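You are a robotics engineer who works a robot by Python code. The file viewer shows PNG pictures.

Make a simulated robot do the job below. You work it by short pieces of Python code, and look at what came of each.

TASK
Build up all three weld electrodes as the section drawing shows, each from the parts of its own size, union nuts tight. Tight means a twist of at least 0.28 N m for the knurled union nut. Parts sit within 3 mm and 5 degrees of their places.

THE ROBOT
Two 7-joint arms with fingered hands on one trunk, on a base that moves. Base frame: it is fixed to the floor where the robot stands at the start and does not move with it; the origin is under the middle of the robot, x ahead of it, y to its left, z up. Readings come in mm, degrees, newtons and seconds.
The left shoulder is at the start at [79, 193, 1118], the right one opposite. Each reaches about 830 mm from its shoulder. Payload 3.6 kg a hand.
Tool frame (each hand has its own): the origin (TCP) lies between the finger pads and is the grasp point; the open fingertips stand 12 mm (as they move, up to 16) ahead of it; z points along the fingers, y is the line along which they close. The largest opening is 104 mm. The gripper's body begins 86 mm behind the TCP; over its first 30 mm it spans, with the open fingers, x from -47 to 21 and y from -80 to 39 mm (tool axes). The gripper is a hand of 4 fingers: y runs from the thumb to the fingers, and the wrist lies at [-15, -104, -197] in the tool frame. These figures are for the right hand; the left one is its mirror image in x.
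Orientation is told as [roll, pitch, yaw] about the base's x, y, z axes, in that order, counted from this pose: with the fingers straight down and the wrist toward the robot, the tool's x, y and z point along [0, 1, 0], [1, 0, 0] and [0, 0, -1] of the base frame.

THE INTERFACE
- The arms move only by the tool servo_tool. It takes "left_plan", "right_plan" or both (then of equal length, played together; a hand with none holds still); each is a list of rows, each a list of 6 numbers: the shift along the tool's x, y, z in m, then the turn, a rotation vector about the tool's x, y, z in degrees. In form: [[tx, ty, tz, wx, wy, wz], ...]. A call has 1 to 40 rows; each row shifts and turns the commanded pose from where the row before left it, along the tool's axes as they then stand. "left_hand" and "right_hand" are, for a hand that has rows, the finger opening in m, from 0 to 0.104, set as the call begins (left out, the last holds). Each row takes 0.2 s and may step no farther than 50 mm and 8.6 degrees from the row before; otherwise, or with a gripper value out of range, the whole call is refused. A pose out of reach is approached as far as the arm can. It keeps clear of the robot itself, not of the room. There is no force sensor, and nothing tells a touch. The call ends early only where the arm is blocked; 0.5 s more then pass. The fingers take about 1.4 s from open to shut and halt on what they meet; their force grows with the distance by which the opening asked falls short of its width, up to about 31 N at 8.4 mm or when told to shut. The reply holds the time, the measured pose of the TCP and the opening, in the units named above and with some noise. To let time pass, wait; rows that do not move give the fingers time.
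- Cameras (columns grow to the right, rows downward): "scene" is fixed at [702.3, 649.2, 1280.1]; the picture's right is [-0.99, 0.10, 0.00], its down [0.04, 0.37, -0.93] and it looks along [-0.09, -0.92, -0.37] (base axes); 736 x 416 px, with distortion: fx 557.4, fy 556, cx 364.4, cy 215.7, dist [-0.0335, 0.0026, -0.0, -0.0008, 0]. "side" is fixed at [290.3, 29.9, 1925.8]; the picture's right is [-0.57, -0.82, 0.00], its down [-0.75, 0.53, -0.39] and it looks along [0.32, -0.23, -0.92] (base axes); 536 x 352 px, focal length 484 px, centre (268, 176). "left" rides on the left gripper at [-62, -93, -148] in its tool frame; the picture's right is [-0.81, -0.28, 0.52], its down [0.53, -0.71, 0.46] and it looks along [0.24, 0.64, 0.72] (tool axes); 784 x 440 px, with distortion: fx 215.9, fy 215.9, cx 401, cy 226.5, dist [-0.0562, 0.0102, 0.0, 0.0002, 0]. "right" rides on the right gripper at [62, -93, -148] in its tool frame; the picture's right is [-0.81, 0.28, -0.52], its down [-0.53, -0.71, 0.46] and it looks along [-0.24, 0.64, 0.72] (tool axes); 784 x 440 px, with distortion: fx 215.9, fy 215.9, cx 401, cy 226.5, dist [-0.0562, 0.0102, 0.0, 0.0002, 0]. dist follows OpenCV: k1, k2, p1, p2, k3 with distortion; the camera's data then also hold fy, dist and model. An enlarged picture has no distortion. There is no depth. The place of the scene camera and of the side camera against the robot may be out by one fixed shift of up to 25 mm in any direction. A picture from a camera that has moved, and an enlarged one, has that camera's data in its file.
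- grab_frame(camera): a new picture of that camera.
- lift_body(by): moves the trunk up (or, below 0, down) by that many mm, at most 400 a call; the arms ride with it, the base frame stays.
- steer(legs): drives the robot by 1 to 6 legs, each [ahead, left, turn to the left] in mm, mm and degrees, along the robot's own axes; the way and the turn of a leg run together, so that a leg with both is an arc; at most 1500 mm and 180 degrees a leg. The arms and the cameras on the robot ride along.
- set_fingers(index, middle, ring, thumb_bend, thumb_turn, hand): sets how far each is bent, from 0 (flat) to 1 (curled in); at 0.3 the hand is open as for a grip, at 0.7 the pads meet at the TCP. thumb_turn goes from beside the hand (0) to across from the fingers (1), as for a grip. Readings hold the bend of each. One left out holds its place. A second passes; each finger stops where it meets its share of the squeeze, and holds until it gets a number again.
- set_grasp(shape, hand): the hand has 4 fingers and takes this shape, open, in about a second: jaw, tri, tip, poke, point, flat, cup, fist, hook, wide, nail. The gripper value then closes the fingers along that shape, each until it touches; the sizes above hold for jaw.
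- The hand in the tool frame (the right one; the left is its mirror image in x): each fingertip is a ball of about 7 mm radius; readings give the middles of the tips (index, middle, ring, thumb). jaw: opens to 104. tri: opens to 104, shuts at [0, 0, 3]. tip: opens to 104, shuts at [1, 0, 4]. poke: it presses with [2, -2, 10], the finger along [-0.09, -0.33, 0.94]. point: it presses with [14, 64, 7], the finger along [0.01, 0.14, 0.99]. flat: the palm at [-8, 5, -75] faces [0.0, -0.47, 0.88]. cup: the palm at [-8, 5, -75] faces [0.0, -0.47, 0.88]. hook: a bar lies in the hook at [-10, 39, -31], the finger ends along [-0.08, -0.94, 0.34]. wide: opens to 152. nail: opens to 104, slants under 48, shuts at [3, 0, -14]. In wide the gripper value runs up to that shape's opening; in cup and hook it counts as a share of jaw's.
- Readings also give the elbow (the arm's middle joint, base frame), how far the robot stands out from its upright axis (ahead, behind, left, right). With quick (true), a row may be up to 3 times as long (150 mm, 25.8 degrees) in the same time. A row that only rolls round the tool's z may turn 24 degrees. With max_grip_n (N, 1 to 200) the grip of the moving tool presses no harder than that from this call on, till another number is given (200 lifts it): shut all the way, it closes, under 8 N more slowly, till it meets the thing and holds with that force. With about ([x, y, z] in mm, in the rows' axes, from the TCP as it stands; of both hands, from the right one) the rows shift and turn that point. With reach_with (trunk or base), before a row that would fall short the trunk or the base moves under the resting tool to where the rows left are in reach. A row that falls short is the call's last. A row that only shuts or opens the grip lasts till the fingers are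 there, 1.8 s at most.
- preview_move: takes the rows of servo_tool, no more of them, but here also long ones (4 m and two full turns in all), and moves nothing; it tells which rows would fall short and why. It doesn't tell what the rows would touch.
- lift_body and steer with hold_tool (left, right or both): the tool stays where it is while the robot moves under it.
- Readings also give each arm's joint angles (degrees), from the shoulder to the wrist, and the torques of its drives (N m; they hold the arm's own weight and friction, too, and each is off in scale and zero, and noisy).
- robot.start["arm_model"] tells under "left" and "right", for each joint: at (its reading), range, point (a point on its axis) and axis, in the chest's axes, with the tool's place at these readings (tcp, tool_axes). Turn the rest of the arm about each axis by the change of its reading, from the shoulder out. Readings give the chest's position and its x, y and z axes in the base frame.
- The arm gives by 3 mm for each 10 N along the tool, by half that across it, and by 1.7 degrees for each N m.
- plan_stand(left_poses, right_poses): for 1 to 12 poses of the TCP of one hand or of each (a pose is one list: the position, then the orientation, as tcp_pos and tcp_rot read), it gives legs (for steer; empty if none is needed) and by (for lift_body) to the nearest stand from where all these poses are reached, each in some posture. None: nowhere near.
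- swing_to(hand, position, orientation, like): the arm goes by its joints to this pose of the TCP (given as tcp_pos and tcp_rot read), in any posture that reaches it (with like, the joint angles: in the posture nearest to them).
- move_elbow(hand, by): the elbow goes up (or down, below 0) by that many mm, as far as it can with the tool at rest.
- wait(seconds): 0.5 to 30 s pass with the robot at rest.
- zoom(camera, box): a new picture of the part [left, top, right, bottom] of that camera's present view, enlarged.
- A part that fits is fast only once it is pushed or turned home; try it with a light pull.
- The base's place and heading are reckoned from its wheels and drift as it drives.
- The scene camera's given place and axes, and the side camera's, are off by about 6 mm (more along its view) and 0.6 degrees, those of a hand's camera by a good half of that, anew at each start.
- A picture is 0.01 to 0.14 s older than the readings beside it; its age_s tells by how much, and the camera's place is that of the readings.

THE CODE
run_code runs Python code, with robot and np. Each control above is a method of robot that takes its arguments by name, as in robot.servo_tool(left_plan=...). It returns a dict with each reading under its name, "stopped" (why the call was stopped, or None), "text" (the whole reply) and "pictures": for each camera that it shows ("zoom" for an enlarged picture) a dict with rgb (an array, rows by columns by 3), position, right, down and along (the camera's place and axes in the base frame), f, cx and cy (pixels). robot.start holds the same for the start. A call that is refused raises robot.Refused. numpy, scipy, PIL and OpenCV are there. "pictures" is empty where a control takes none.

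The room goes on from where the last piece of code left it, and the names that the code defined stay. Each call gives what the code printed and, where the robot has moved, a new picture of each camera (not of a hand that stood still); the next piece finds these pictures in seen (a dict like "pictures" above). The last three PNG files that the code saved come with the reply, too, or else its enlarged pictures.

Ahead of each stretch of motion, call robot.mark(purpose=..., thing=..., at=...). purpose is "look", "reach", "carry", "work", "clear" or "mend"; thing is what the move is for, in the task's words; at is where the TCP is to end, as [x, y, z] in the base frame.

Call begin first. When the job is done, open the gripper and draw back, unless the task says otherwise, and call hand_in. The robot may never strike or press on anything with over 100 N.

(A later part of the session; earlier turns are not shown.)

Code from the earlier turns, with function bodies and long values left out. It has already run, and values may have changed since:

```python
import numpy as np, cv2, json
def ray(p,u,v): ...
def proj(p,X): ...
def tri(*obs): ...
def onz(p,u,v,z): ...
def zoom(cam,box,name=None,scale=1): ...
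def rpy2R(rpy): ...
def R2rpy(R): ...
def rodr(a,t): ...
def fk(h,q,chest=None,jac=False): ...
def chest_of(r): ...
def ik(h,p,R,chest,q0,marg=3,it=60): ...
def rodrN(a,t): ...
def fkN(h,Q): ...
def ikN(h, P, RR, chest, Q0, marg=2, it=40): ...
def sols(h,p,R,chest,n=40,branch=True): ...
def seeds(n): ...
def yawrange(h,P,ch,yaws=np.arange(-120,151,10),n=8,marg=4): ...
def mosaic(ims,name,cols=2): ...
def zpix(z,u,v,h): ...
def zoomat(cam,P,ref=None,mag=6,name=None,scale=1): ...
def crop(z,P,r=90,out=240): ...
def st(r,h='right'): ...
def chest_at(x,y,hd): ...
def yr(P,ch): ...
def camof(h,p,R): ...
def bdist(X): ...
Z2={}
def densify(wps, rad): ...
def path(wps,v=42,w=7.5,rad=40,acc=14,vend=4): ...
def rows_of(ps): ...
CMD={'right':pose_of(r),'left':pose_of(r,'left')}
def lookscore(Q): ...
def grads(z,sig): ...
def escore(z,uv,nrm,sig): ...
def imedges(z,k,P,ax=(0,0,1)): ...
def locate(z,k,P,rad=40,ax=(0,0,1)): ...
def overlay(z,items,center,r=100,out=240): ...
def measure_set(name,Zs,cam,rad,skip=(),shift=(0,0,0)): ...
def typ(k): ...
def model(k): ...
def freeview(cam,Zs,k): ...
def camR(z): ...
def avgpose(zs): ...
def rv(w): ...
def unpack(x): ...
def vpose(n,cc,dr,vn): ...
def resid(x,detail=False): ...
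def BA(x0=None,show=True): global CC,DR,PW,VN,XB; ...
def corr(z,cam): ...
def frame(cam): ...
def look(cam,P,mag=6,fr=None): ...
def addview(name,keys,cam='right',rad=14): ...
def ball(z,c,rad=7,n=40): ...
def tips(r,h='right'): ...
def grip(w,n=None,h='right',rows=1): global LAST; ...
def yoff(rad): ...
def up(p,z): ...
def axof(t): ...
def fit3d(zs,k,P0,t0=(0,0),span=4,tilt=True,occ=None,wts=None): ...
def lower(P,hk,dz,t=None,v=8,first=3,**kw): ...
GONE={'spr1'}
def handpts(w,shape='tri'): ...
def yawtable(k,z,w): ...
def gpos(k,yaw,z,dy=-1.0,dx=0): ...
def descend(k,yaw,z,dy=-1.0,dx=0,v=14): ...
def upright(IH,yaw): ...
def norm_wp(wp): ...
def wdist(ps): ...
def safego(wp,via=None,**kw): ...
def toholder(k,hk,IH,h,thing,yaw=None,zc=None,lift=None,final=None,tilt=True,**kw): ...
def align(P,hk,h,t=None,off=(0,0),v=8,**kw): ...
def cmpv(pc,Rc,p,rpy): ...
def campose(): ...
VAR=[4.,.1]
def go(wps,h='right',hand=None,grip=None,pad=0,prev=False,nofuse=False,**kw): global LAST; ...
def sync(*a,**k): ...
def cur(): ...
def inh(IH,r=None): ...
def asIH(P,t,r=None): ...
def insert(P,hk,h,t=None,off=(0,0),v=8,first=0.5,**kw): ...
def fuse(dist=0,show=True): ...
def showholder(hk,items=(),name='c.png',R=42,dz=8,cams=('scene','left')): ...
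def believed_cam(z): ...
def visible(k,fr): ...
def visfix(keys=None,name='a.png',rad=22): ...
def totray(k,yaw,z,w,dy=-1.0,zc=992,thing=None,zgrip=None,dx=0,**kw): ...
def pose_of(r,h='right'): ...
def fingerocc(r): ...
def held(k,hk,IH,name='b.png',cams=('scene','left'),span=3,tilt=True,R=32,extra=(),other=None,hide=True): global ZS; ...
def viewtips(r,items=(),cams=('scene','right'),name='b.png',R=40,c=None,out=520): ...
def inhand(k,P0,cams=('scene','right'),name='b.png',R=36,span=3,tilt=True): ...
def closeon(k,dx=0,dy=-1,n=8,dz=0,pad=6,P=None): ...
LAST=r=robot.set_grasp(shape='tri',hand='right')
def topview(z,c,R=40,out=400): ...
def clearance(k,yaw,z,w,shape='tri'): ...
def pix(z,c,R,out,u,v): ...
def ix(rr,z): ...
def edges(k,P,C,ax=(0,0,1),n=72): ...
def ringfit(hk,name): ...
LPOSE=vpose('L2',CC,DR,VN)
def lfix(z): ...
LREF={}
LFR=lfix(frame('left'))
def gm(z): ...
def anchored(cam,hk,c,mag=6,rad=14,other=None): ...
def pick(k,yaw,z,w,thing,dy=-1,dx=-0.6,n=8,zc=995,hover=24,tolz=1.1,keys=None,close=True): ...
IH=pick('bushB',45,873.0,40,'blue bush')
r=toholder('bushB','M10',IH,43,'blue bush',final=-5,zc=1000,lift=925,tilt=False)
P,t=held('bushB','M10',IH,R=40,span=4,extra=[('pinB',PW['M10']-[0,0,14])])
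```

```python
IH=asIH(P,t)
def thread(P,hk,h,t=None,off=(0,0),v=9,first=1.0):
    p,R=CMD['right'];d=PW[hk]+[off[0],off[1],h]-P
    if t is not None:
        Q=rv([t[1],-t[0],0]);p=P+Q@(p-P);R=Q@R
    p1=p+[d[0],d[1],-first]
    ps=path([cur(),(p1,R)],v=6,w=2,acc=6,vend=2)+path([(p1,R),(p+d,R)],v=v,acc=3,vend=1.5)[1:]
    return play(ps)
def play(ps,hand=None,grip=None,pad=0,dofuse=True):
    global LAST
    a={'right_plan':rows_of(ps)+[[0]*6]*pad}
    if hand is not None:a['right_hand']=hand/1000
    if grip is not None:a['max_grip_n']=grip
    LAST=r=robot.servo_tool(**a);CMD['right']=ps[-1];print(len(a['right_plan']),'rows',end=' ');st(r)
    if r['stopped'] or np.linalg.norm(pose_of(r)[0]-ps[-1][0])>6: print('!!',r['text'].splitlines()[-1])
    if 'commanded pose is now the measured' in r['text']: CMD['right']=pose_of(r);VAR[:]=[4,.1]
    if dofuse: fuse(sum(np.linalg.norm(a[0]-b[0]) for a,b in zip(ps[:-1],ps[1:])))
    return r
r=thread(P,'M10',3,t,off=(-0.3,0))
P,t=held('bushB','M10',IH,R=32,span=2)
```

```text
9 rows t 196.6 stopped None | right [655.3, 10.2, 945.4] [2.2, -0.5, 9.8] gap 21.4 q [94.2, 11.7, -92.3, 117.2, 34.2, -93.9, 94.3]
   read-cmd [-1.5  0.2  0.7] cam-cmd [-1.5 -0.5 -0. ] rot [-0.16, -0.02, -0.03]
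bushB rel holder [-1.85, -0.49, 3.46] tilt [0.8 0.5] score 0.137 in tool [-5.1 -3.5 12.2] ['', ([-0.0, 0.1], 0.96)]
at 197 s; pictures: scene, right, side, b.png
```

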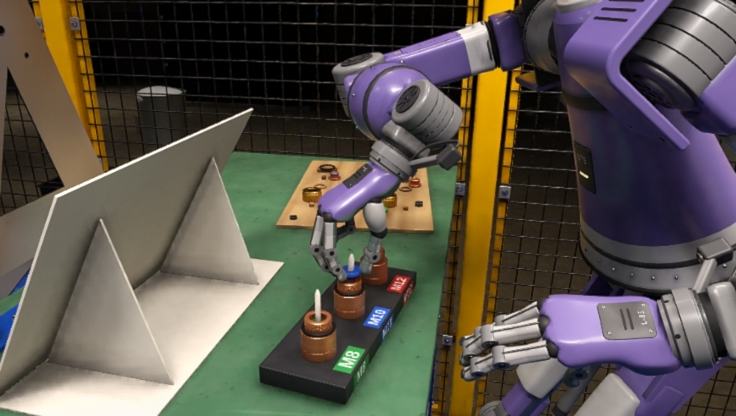

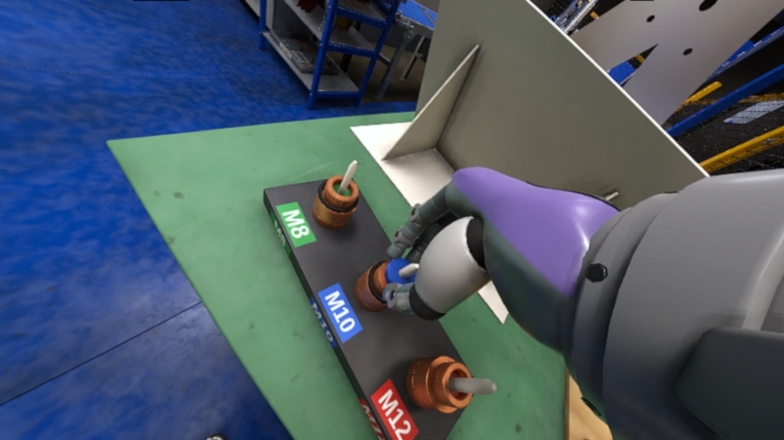

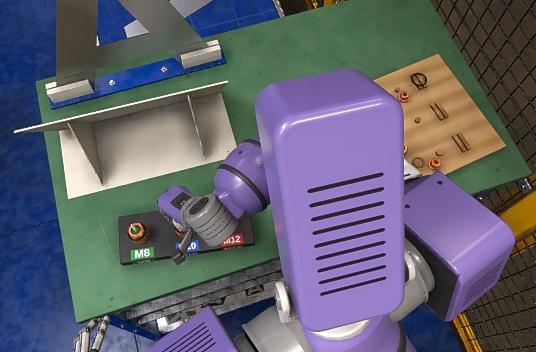

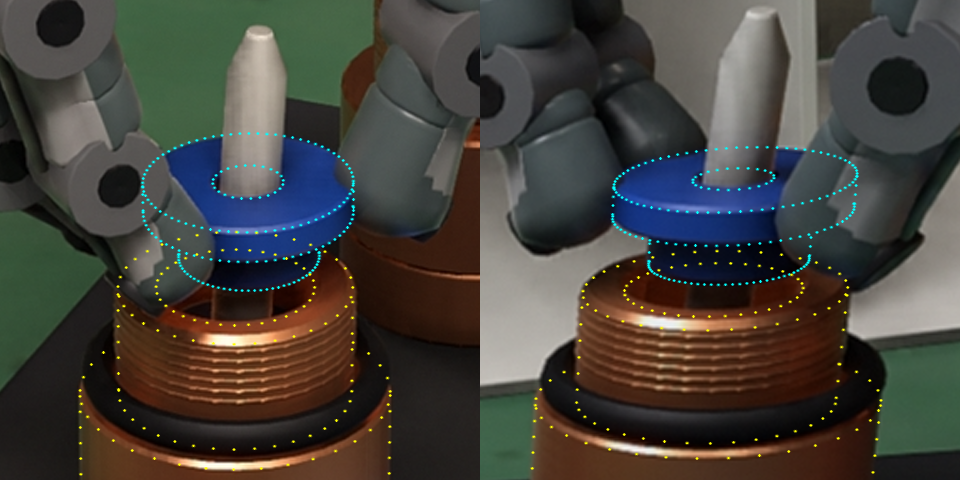

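```python
IH=asIH(P,t)
r=thread(P,'M10',-3.3,v=4,first=0.8)
P,t=held('bushB','M10',IH,R=32,span=2)
```

```text
4 rows t 197.9 stopped None | right [656.3, 10.0, 937.4] [2.2, -0.5, 9.9] gap 20.8 q [93.6, 11.7, -92.8, 116.5, 33.3, -93.1, 94.1]
   read-cmd [-1.5 -0.4 -0.7] cam-cmd [-1.5 -0.1 -0.9] rot [-0.05, -0.03, 0.07]
bushB rel holder [-0.31, 0.43, -3.01] tilt [0.7 0.2] score 0.122 in tool [-4.6 -3.1 11.6] ['', ([0.1, -0.0], 0.96)]
at 198 s; pictures: scene, right, side, b.png
```

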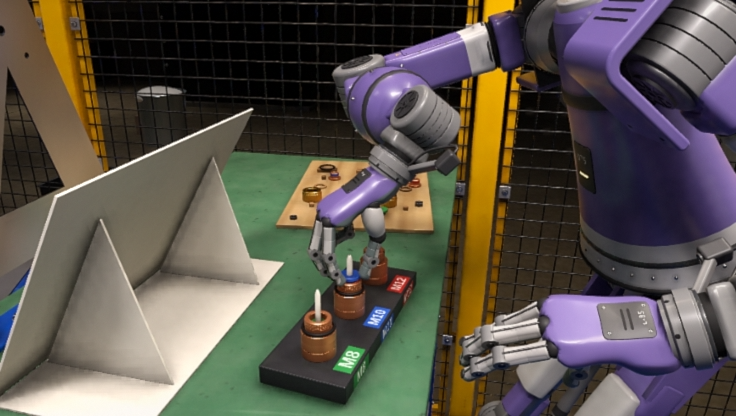

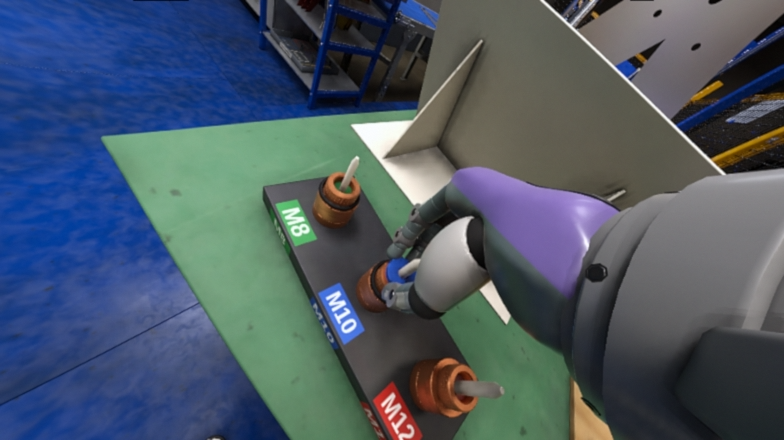

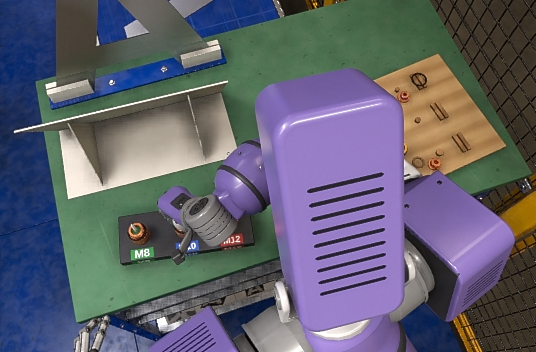

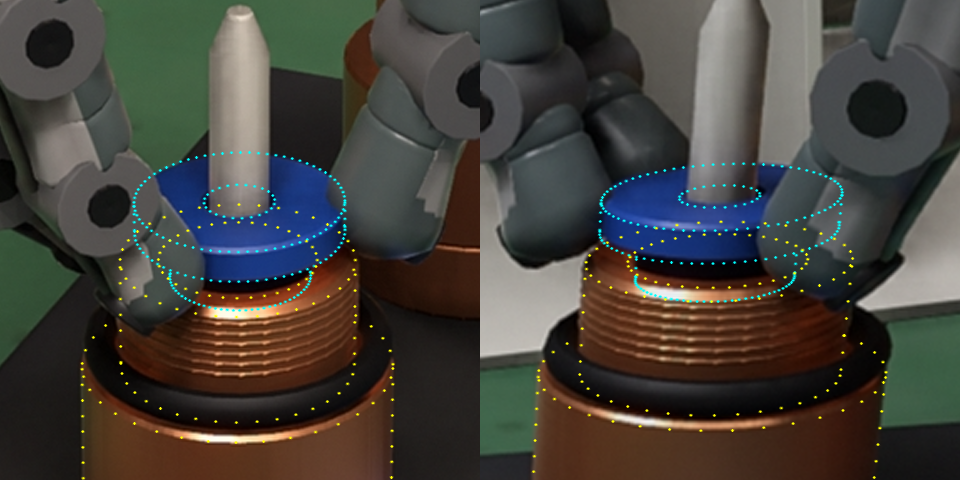

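```python
robot.mark(purpose='clear',thing='blue bush',at=up(cur()[0],995).round().tolist())
r=grip(42)
showholder('M10',[('bushB',-7)],dz=4,R=32)
yawtable('capB',876,34)
```

```text
t 199.4 stopped None | right [656.2, 10.2, 937.7] [2.2, -0.5, 9.8] gap 41.3 q [93.6, 11.7, -92.8, 116.4, 33.4, -93.1, 94.1]
   tips [[8.6, 28.3, 4.3], [-9.2, 27.7, 4.3], [-25.3, -6.7, -56.5], [-0.6, -29.5, 3.4]] [0.53, 0.54, 0.95, 0.55, 1.0] None
capB [(-70, 4, 'or3', 421), (-50, -1, 'peg3', 418), (-30, -6, 'peg3', 429), (-10, -6, 'peg3', 453), (10, -6, 'peg3', 485), (30, -6, 'peg3', 519), (50, -2, 'peg3', 553), (70, 6, 'peg3', 581), (90, 6, 'or3', 602)]
at 199 s; pictures: scene, right, side, c.png
```

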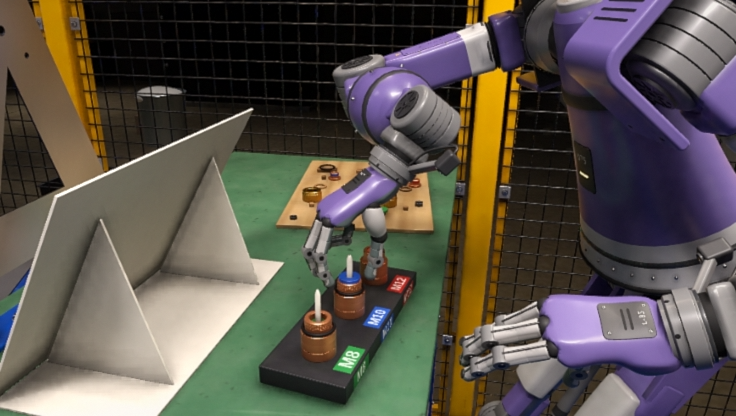

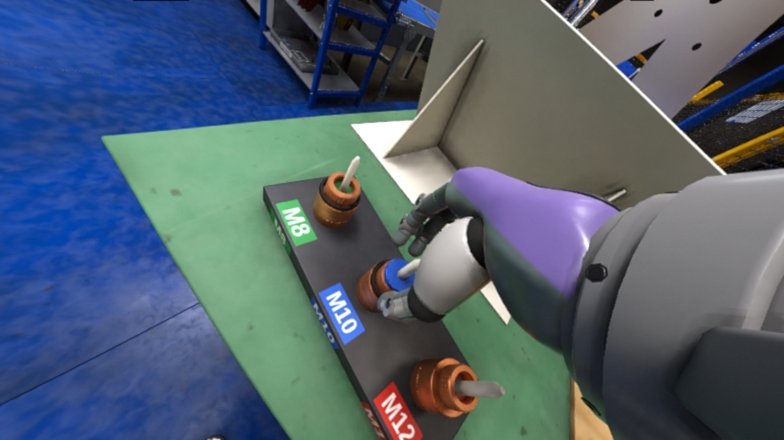

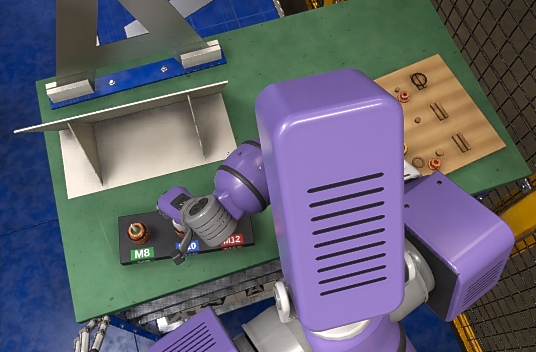

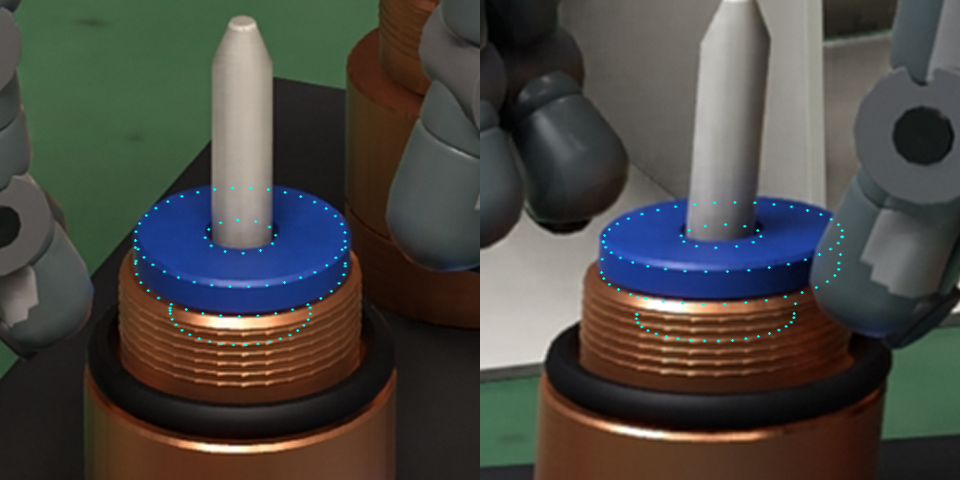

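```python
print(clearance('capB',70,876,32))
IH=pick('capB',70,876.0,32,'blue copper face',dx=-0.8,dy=-1.3)
```

```text
(6, 'peg3')
21 rows t 204.0 stopped None | right [638.9, -641.9, 899.0] [0.2, 0.1, 69.8] gap 32.3 q [90.4, 76.7, -93.3, 47.5, 140.0, -79.9, -111.5]
   read-cmd [-2.  -0.3 -1. ] cam-cmd [-3.   0.5  0.6] rot [-0.01, 0.18, -0.28]
   visfix [-0.6 -0.4 -0.5] [('nutC', 0.3), ('bushR', 0.2), ('capR', 0.7), ('nutB', 0.4), ('bushG', 0.2)]
4 rows t 205.0 stopped None | right [642.6, -641.9, 875.9] [0.1, 0.2, 70.3] gap 32.3 q [86.7, 73.0, -92.8, 41.8, 142.1, -79.9, -115.2]
   read-cmd [ 1.7 -0.3  0.3] cam-cmd [ 1.4 -0.3  0.6] rot [-0.15, 0.13, 0.27]
   visfix [-0.2 -1.1  1. ] [('or3', 0.4), ('nutC', 0.3), ('bushR', 0.3), ('capR', 0.5), ('nutB', 0.4)]
in tool [-0.1 -0.3 16.5] dz 0.7
t 206.3 stopped None | right [642.4, -641.9, 875.5] [0.1, 0.2, 70.3] gap 14.0 q [86.6, 72.9, -92.8, 41.8, 142.1, -79.8, -115.2]
   tips [[9.6, 13.0, 3.8], [-9.2, 13.4, 3.6], [-25.0, -6.9, -56.7], [0.3, -16.0, 3.6]] [0.65, 0.66, 0.96, 0.64, 1.0] None
capB moved [ 0.3 -0.6 -0.4] tilt [0. 0.] score 0.114 in tool [-0.7 -0.8 17. ]
at 206 s; pictures: scene, right, side, b.png
```

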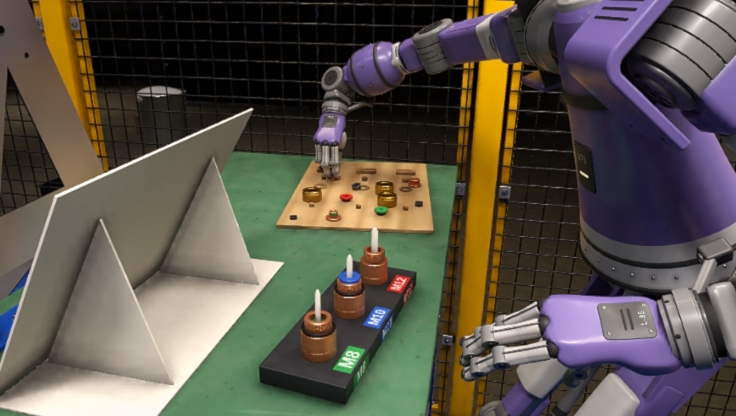

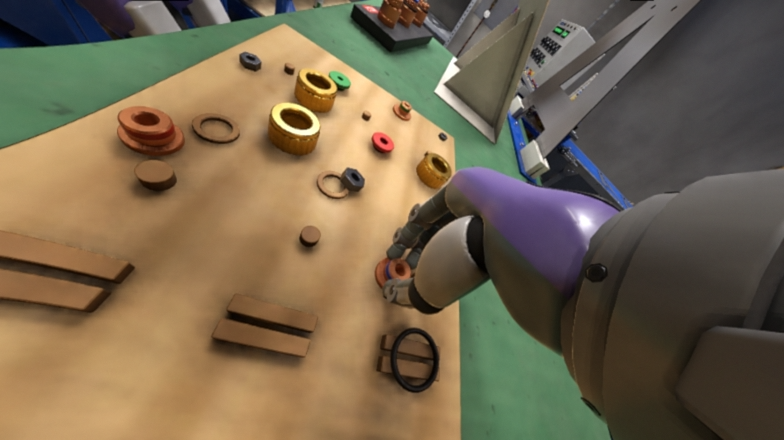

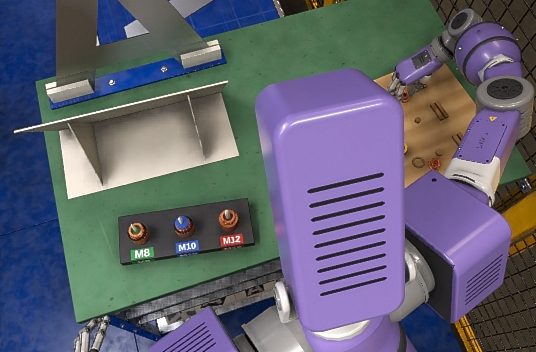

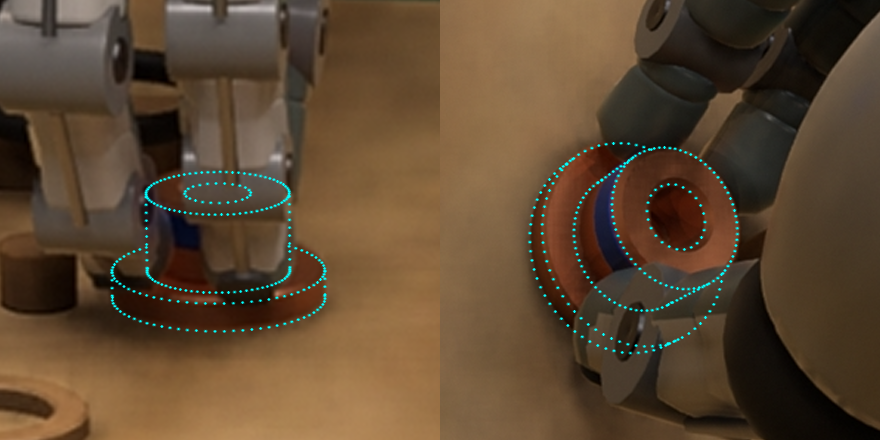

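```python
r=toholder('capB','M10',IH,43,'blue copper face',final=6,zc=1004,lift=925,tilt=False);print(r['right_fingertips'])
P,t=held('capB','M10',IH,R=40,span=4,extra=[('pinB',PW['M10']-[0,0,14])])
```

```text
20 rows t 210.8 stopped None | right [656.1, 8.5, 990.9] [0.1, 0.1, 10.4] gap 12.1 q [100.9, 10.4, -88.8, 118.3, 42.9, -97.8, 93.1]
   read-cmd [0.2 2.4 1.9] cam-cmd [-1.3  1.4  1.7] rot [0.05, 0.12, 0.38]
[[9.2, 12.0, 3.6], [-10.2, 11.0, 4.7], [-25.2, -5.1, -65.7], [0.9, -15.5, 3.0]]
capB rel holder [-0.35, 1.99, 45.81] tilt [1. 1.] score 0.155 in tool [-0.5 -0.5 15.8] ['', ([-0.3, 0.7], 0.95)]
at 211 s; pictures: scene, right, side, b.png
```

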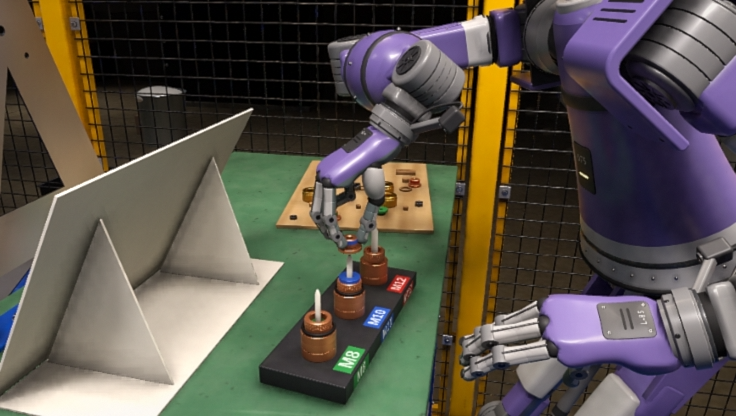

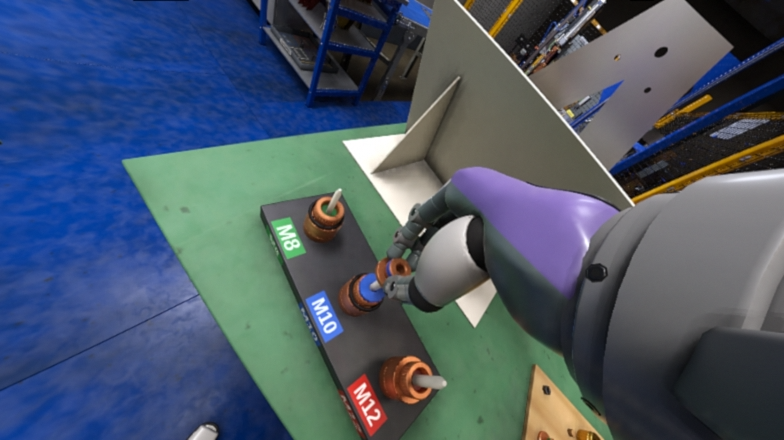

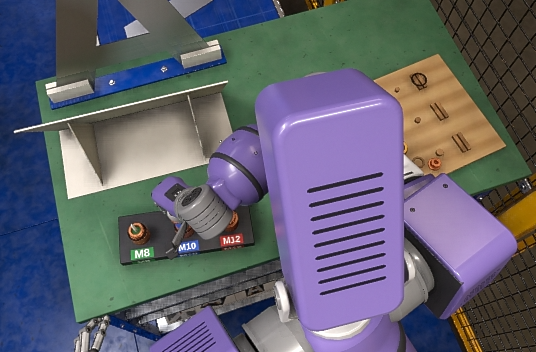

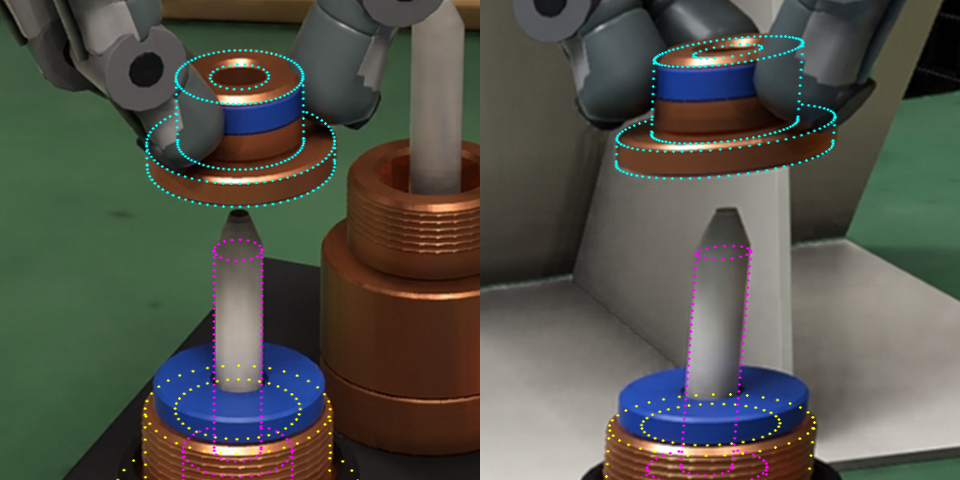

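```python
IH=asIH(P,t)
r=thread(P,'M10',7,t*0.7,first=3)
P,t=held('capB','M10',IH,R=32,span=2)
```

```text
9 rows t 213.0 stopped None | right [656.3, 4.8, 950.9] [0.7, -0.8, 10.1] gap 11.4 q [96.7, 11.5, -93.0, 117.8, 36.0, -94.8, 94.4]
   read-cmd [ 0.7 -0.9 -0.9] cam-cmd [ 0.4 -0.8  0.9] rot [0.06, -0.09, -0.25]
capB rel holder [1.14, -1.24, 6.37] tilt [-1.1  0.9] score 0.123 in tool [-1.4  0.1 16.4] ['', ([0.1, 0.0], 0.96)]
at 213 s; pictures: scene, right, side, b.png
```

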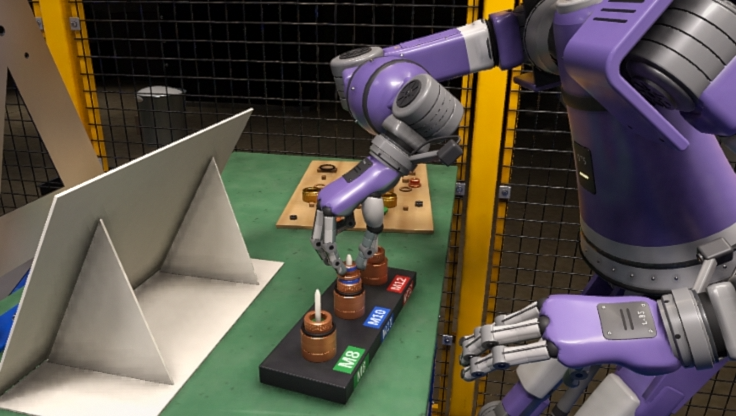

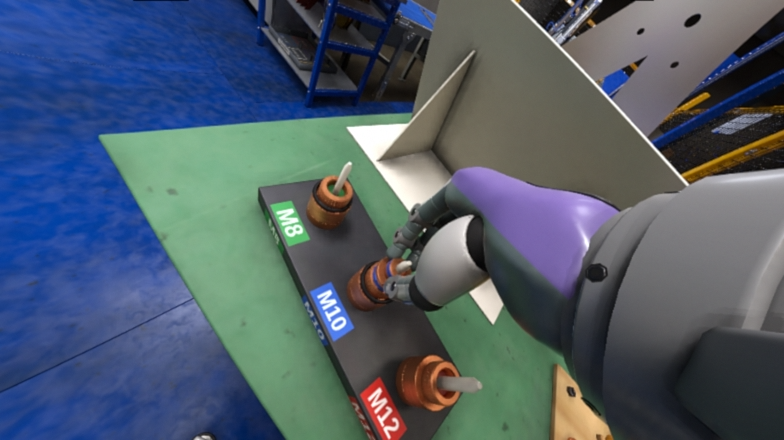

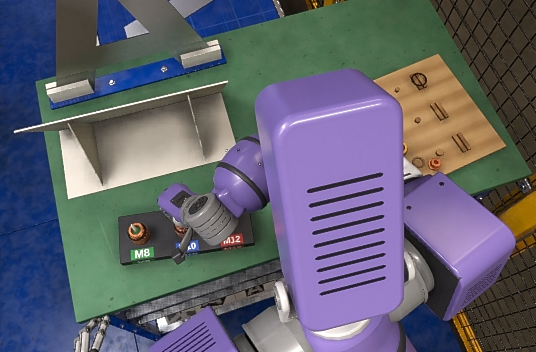

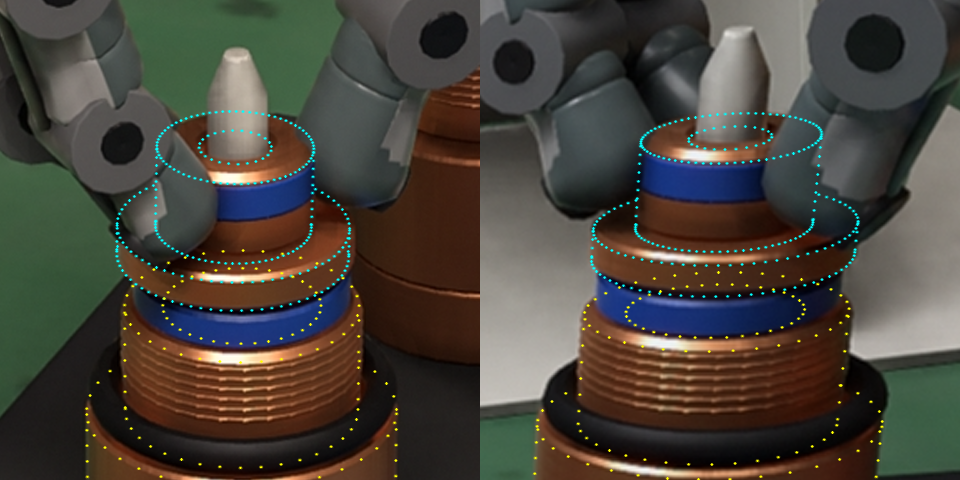

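```python
p,R=cur();r=go([(p+[-0.9,1.1,-1.0],R)],v=2,vend=1,acc=2)
robot.mark(purpose='clear',thing='blue copper face',at=up(cur()[0],995).round().tolist())
r=grip(36)
def seated(k,hk,h,name='c.png',R=32,tilt=True,span=1.5,occ=()):
    H=PW[hk];c=H+[0,0,h+model(k)[1]*.6];zs=[anchored(cam,hk,c) for cam in('scene','left')]
    oc=list(occ)+(fingerocc(LAST) if np.linalg.norm(cur()[0]-H)<80 else [])
    P,t,s=fit3d(zs,k,H+[0,0,h],span=span,tilt=tilt,occ=oc or None);print(k,'on',hk,(P-H).round(2).tolist(),'tilt',t.round(1),round(s,2))
    if name: mosaic([overlay(z,[(imedges(z,k,P,axof(t))[0],(0,255,255))],proj(z,c),R*z['f']/((c-z['position'])@z['along']),440) for z in zs],name)
    return P,t
seated('capB','M10',5)
print([(y,clearance('or3',y,874,52)) for y in (-100,-90,-80)])
```

```text
2 rows t 213.6 stopped None | right [656.9, 6.9, 949.6] [0.7, -0.8, 10.1] gap 11.4 q [96.5, 11.3, -93.1, 117.5, 35.9, -94.7, 94.4]
   read-cmd [ 1.9  0.6 -1.2] cam-cmd [ 2.  -1.1 -0. ] rot [0.06, -0.02, -0.13]
t 215.2 stopped None | right [656.7, 7.0, 949.5] [0.7, -0.8, 10.1] gap 34.5 q [96.5, 11.3, -93.1, 117.5, 35.9, -94.7, 94.4]
   tips [[9.8, 24.8, 4.1], [-8.6, 25.2, 3.8], [-25.6, -7.9, -56.3], [0.0, -26.1, 3.2]] [0.56, 0.56, 0.95, 0.57, 1.0] None
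capB on M10 [0.5, -0.29, 5.49] tilt [-0.7  1.7] 0.15
[(-100, (11, 'peg3')), (-90, (12, 'peg3')), (-80, (16, 'peg3'))]
at 215 s; pictures: scene, right, side, c.png
```

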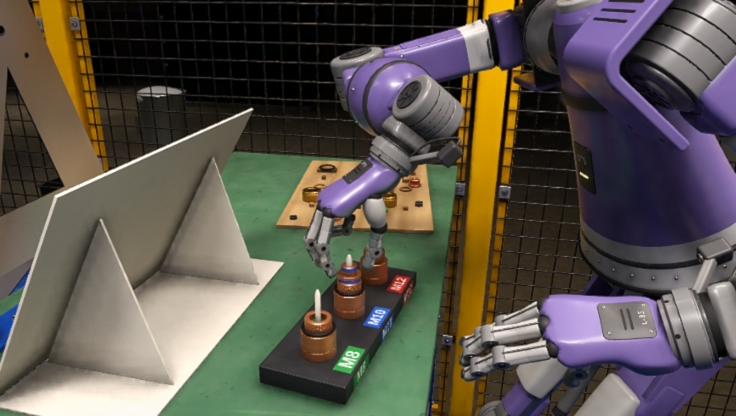

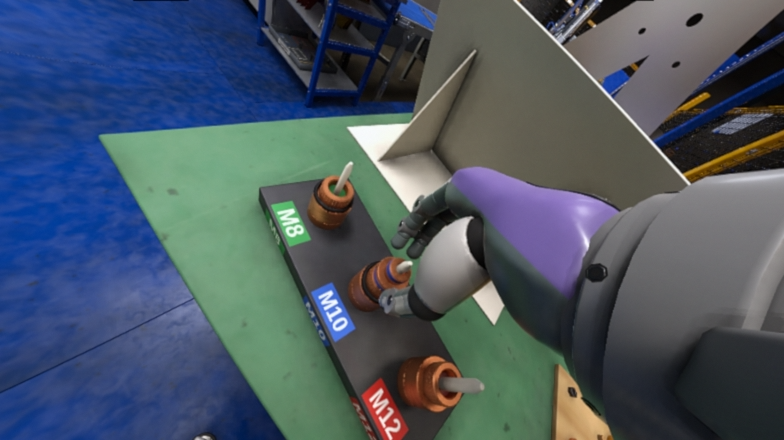

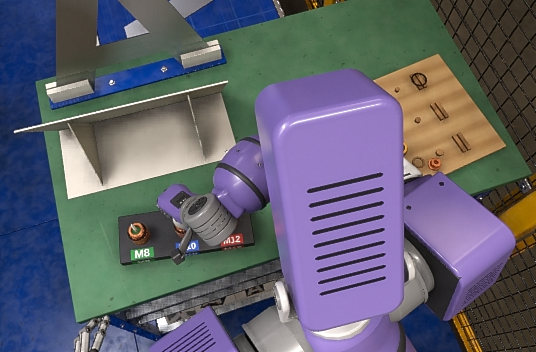

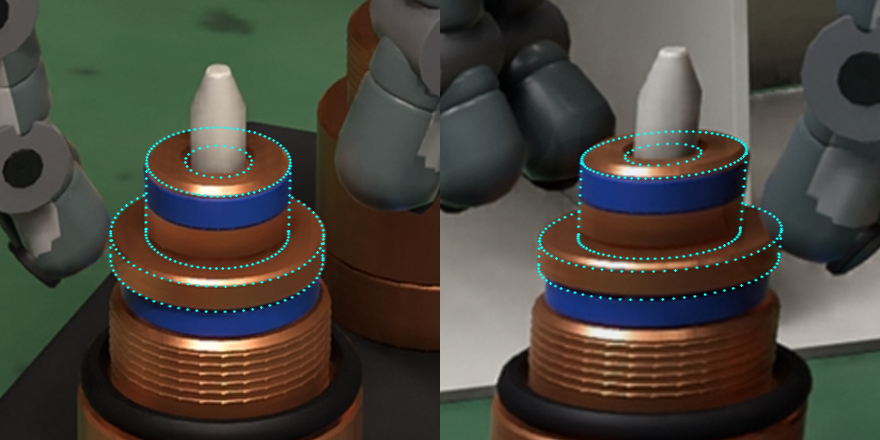

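```python
r=totray('or3',-88,897,52,thing='sealing ring',zgrip=874,zc=995,dx=-0.8)
KS=['or3','nutA','bushR'];print([k for k in PW if k not in GONE and visible(k,frame('right'))])
visfix(['or3','nutA'] if visible('nutA',frame('right')) else ['or3'],name='a.png')
r=descend('or3',-88,874.0,dy=-1,dx=-0.8)
visfix(['or3','nutA'] if visible('nutA',frame('right')) else ['or3'],name=None);e=cur()[1].T@(PW['or3']-cur()[0]);print('in tool',e,r['right_fingertips'])
viewtips(r,[('or3',PW['or3'])],R=45,c=PW['or3']+[0,0,4])
```

```text
23 rows t 220.3 stopped None | right [657.1, -708.5, 895.5] [-0.1, 0.2, -88.1] gap 50.2 q [85.5, 82.6, -86.3, 84.7, 49.7, -72.4, 104.2]
   read-cmd [-0.5 -0.1 -1.5] cam-cmd [-0.1 -1.4  0.3] rot [0.17, 0.12, -0.05]
[]
   visfix [ 0.  -0.4  0.2] [('or3', 0.1)]
4 rows t 221.4 stopped None | right [656.2, -706.7, 872.8] [0.0, 0.1, -88.0] gap 50.2 q [83.0, 80.7, -87.1, 82.6, 48.8, -69.7, 106.3]
   read-cmd [-1.4  1.7 -1.2] cam-cmd [-0.2  0.7 -0.6] rot [0.11, 0.03, 0.01]
   visfix [ 0.6 -0.4 -0. ] [('or3', 0.1)]
in tool [-1.2 -1.   2.1] [[8.8, 32.5, 4.1], [-9.1, 32.7, 4.1], [-24.7, -6.7, -55.1], [0.3, -34.0, 2.9]]
at 221 s; pictures: scene, right, side, a.png, b.png
```

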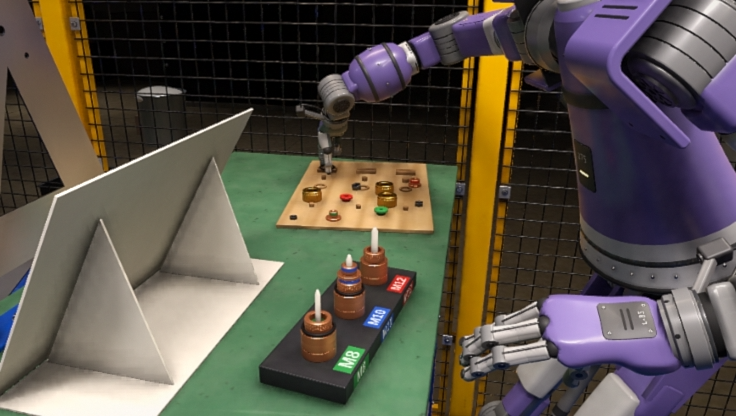

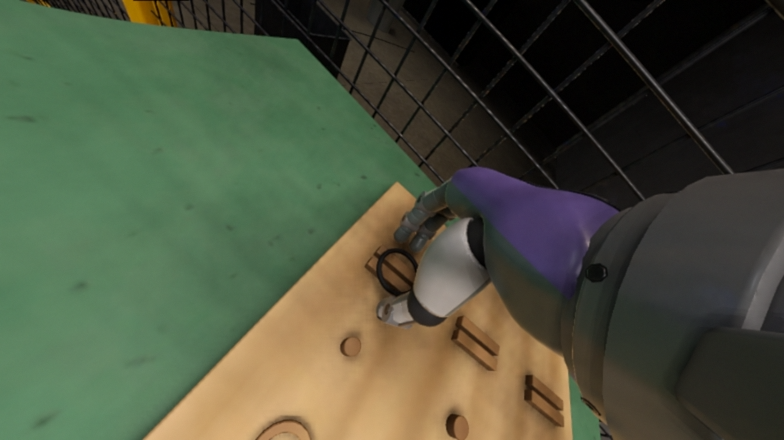

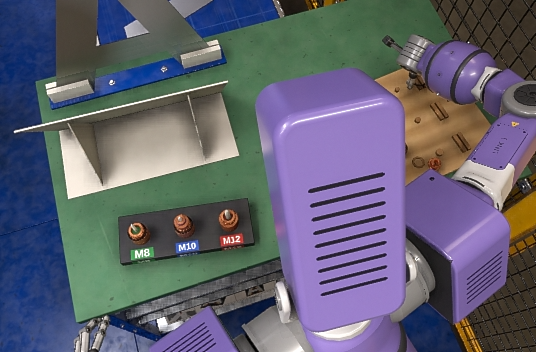

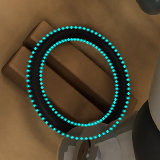

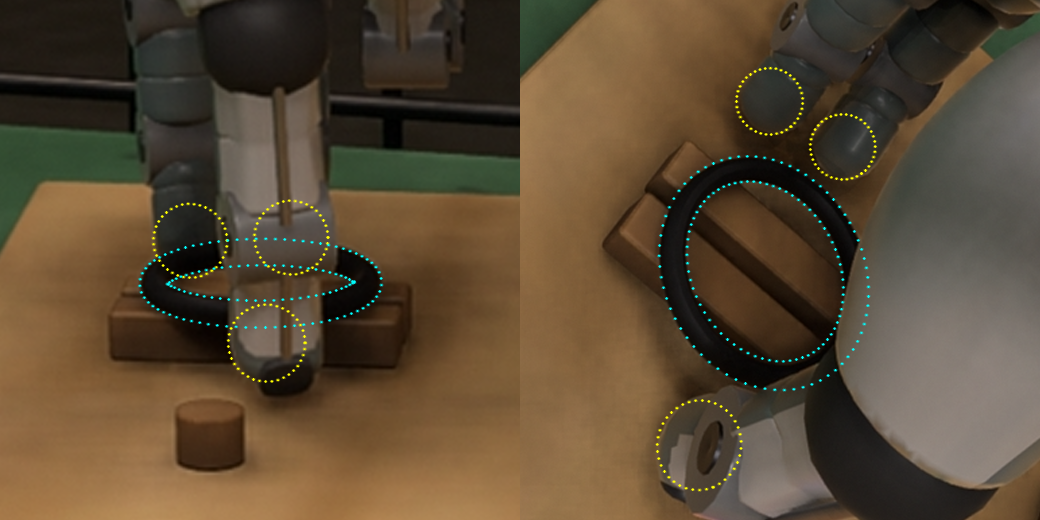

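```python
p,R=cur();r=go([(p+[0,0,1.2],R)],hand=0,grip=6,pad=5,nofuse=True);print(r['right_fingertips'])
IH=inhand('or3',PW['or3'],R=38,name='a.png')
if r['right_finger_gap']>30:
    robot.mark(purpose='carry',thing='sealing ring',at=(PW['M12']-[0,0,8]).round().tolist())
    p,R=cur();r=go([(p+[0,0,14],R)],v=7,acc=4,vend=2);print(r['right_fingertips'])
    IH=inhand('or3',inh(IH)['P0'],R=38)
```

```text
6 rows t 223.1 stopped None | right [655.9, -707.3, 872.7] [0.0, 0.1, -88.0] gap 33.1 q [83.1, 80.8, -87.0, 82.7, 48.9, -69.8, 106.2]
[[8.9, 23.9, 4.5], [-8.9, 23.5, 4.3], [-24.9, -6.8, -61.0], [0.0, -25.7, 2.8]]
or3 moved [ 0.1 -2.2 -0.1] tilt [-0.1  0.1] score 0.172 in tool [-1.1  1.2  3.4]
4 rows t 224.3 stopped None | right [656.2, -706.5, 888.2] [0.0, 0.1, -88.0] gap 33.6 q [84.1, 82.0, -85.9, 84.4, 49.2, -71.8, 105.1]
   read-cmd [-1.7  1.9 -0.7] cam-cmd [-1.5  1.3 -1.1] rot [0.07, 0.02, -0.01]
[[8.9, 23.9, 4.5], [-8.9, 23.5, 4.3], [-24.4, -4.4, -64.9], [0.0, -25.7, 2.8]]
or3 moved [-0.1  0.3  0.2] tilt [-0.7  0.2] score 0.219 in tool [-1.2  0.9  3.2]
at 224 s; pictures: scene, right, side, a.png, b.png
```

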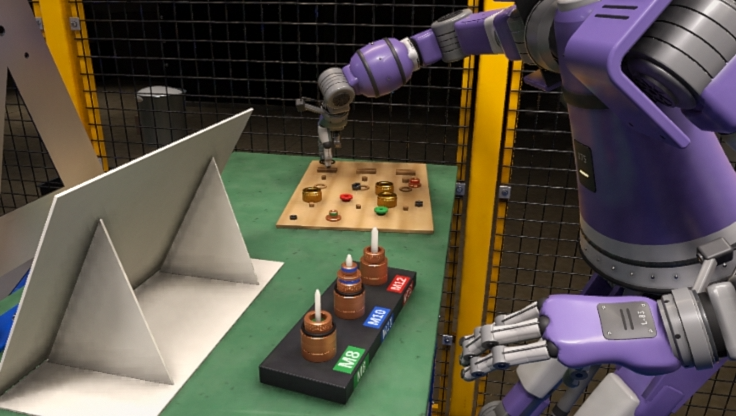

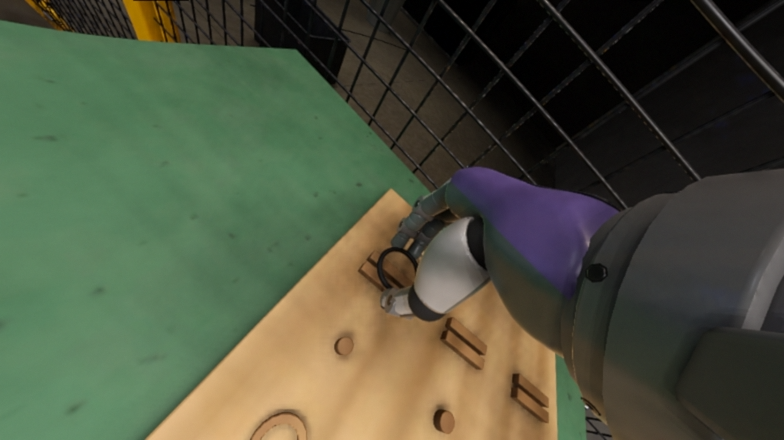

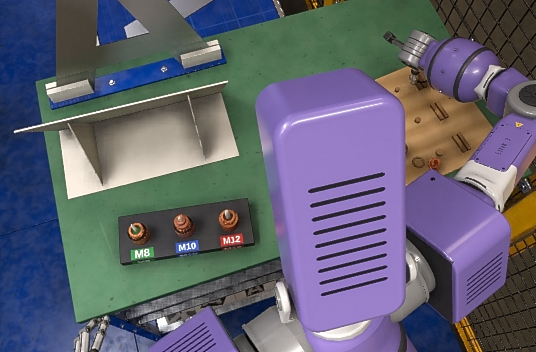

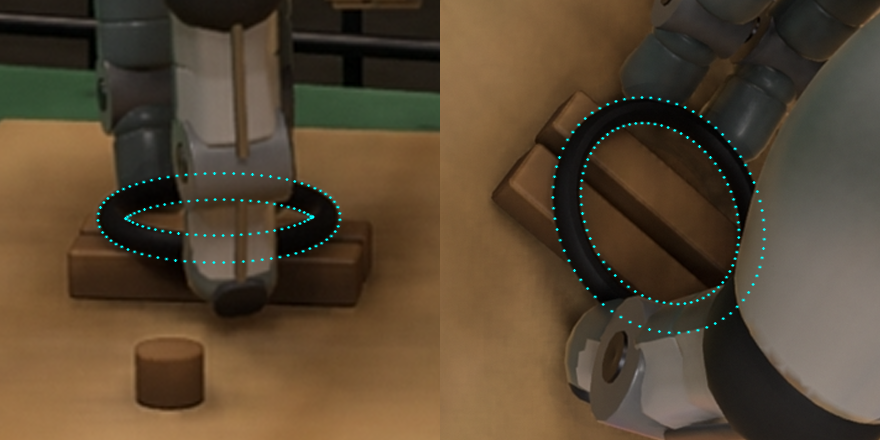

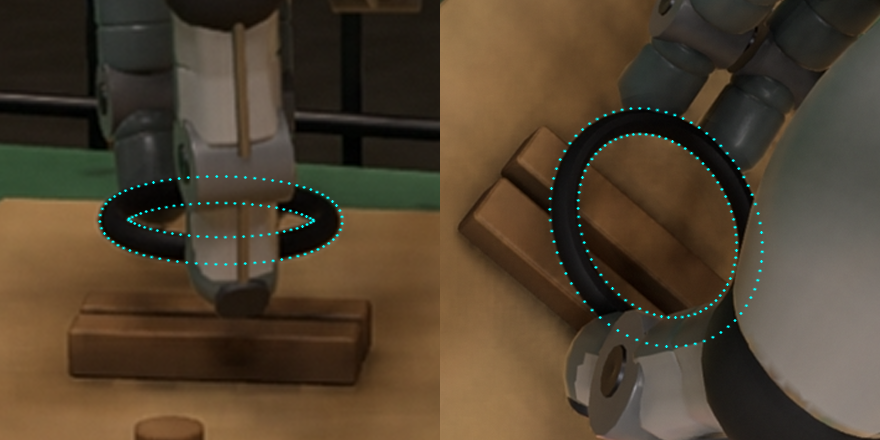

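```python
r=toholder('or3','M12',IH,50,'sealing ring',final=-10,zc=994,lift=925,tilt=False);print(r['right_fingertips'])
if r['right_finger_gap']>30:
    P,t=held('or3','M12',IH,R=38,span=5,name='a.png');IH=asIH(P,t)
    r=thread(P,'M12',4.5,t,v=14,first=4)
    P,t=held('or3','M12',IH,R=34,span=2)
```

```text
20 rows t 228.7 stopped None | right [610.9, -82.0, 980.1] [-0.2, -0.1, 0.0] gap 33.2 q [107.3, 21.0, -98.4, 137.0, 46.0, -102.9, 113.8]
   read-cmd [ 0.4  1.2 -2.1] cam-cmd [ 0.   1.3 -1.2] rot [-0.22, -0.11, -0.07]
[[8.9, 23.9, 4.5], [-8.9, 23.5, 4.3], [-24.4, -4.4, -64.9], [0.0, -25.7, 2.8]]
or3 rel holder [-0.89, 1.53, 49.38] tilt [ 0.4 -0.9] score 0.327 in tool [-0.9 -0.2  2.3] ['', ([0.1, 0.2], 0.97)]
9 rows t 230.8 stopped None | right [612.2, -84.3, 935.5] [-1.1, -0.5, 0.1] gap 33.2 q [102.9, 20.3, -105.2, 134.1, 37.7, -100.7, 114.7]
   read-cmd [ 0.7 -0.7 -0.3] cam-cmd [ 0.5 -0.7  0.1] rot [-0.13, -0.05, 0.16]
or3 rel holder [-0.31, -0.22, 4.87] tilt [0.  0.1] score 0.194 in tool [-0.7 -0.8  1.9] ['', ([0.7, 0.3], 0.97)]
at 231 s; pictures: scene, right, side, a.png, b.png
```

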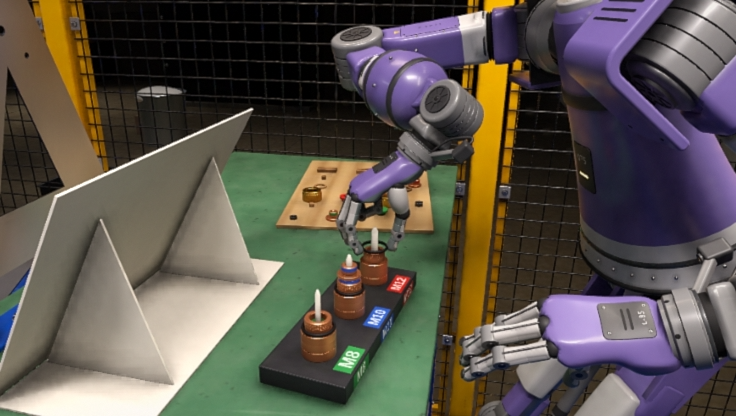

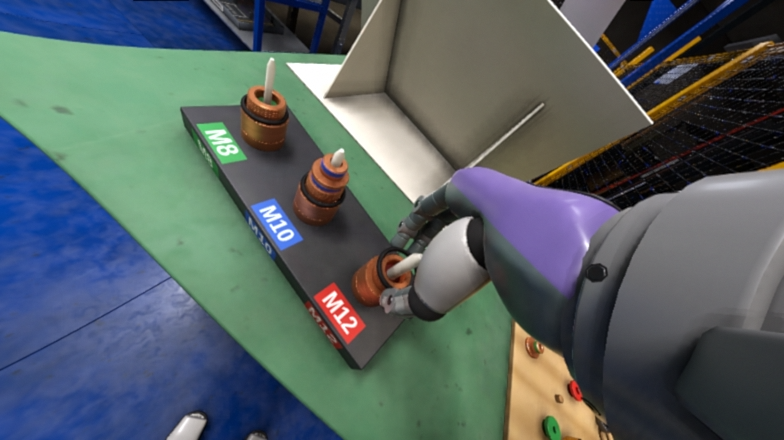

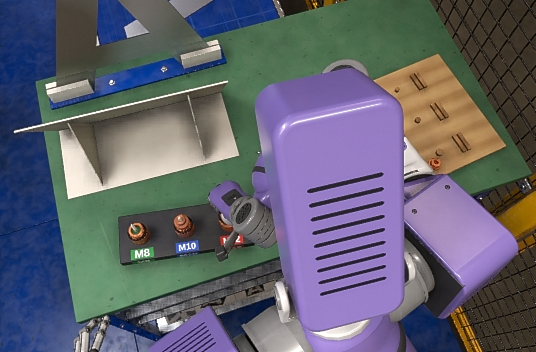

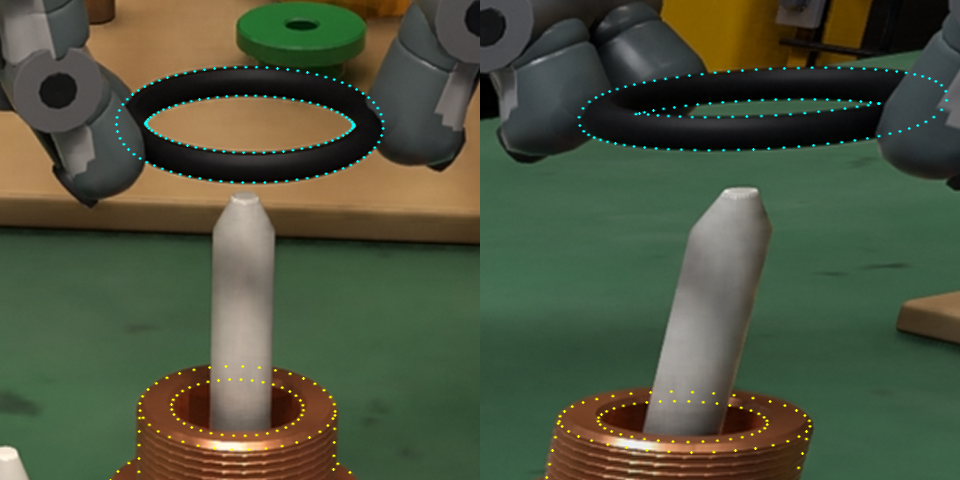

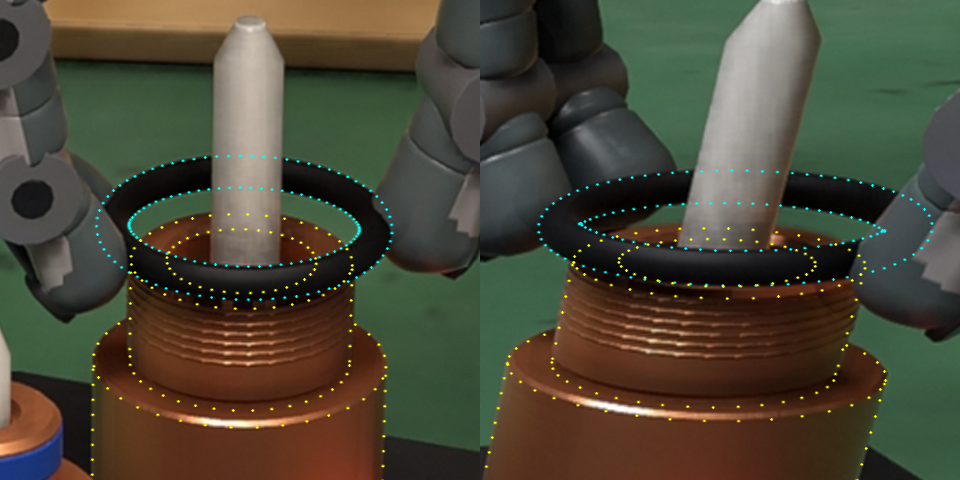

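```python
r=insert(P,'M12',-9.5,first=1.2,v=4)
showholder('M12',[('or3',-9.5)],dz=0)
```

```text
5 rows t 232.1 stopped None | right [611.4, -83.5, 921.2] [-1.1, -0.4, 0.1] gap 34.6 q [101.3, 20.2, -106.8, 132.9, 35.2, -99.7, 114.7]
   read-cmd [-0.8  0.2 -0.2] cam-cmd [-0.7 -0.4  0. ] rot [-0.06, 0.03, 0.07]
at 232 s; pictures: scene, right, side, c.png
```

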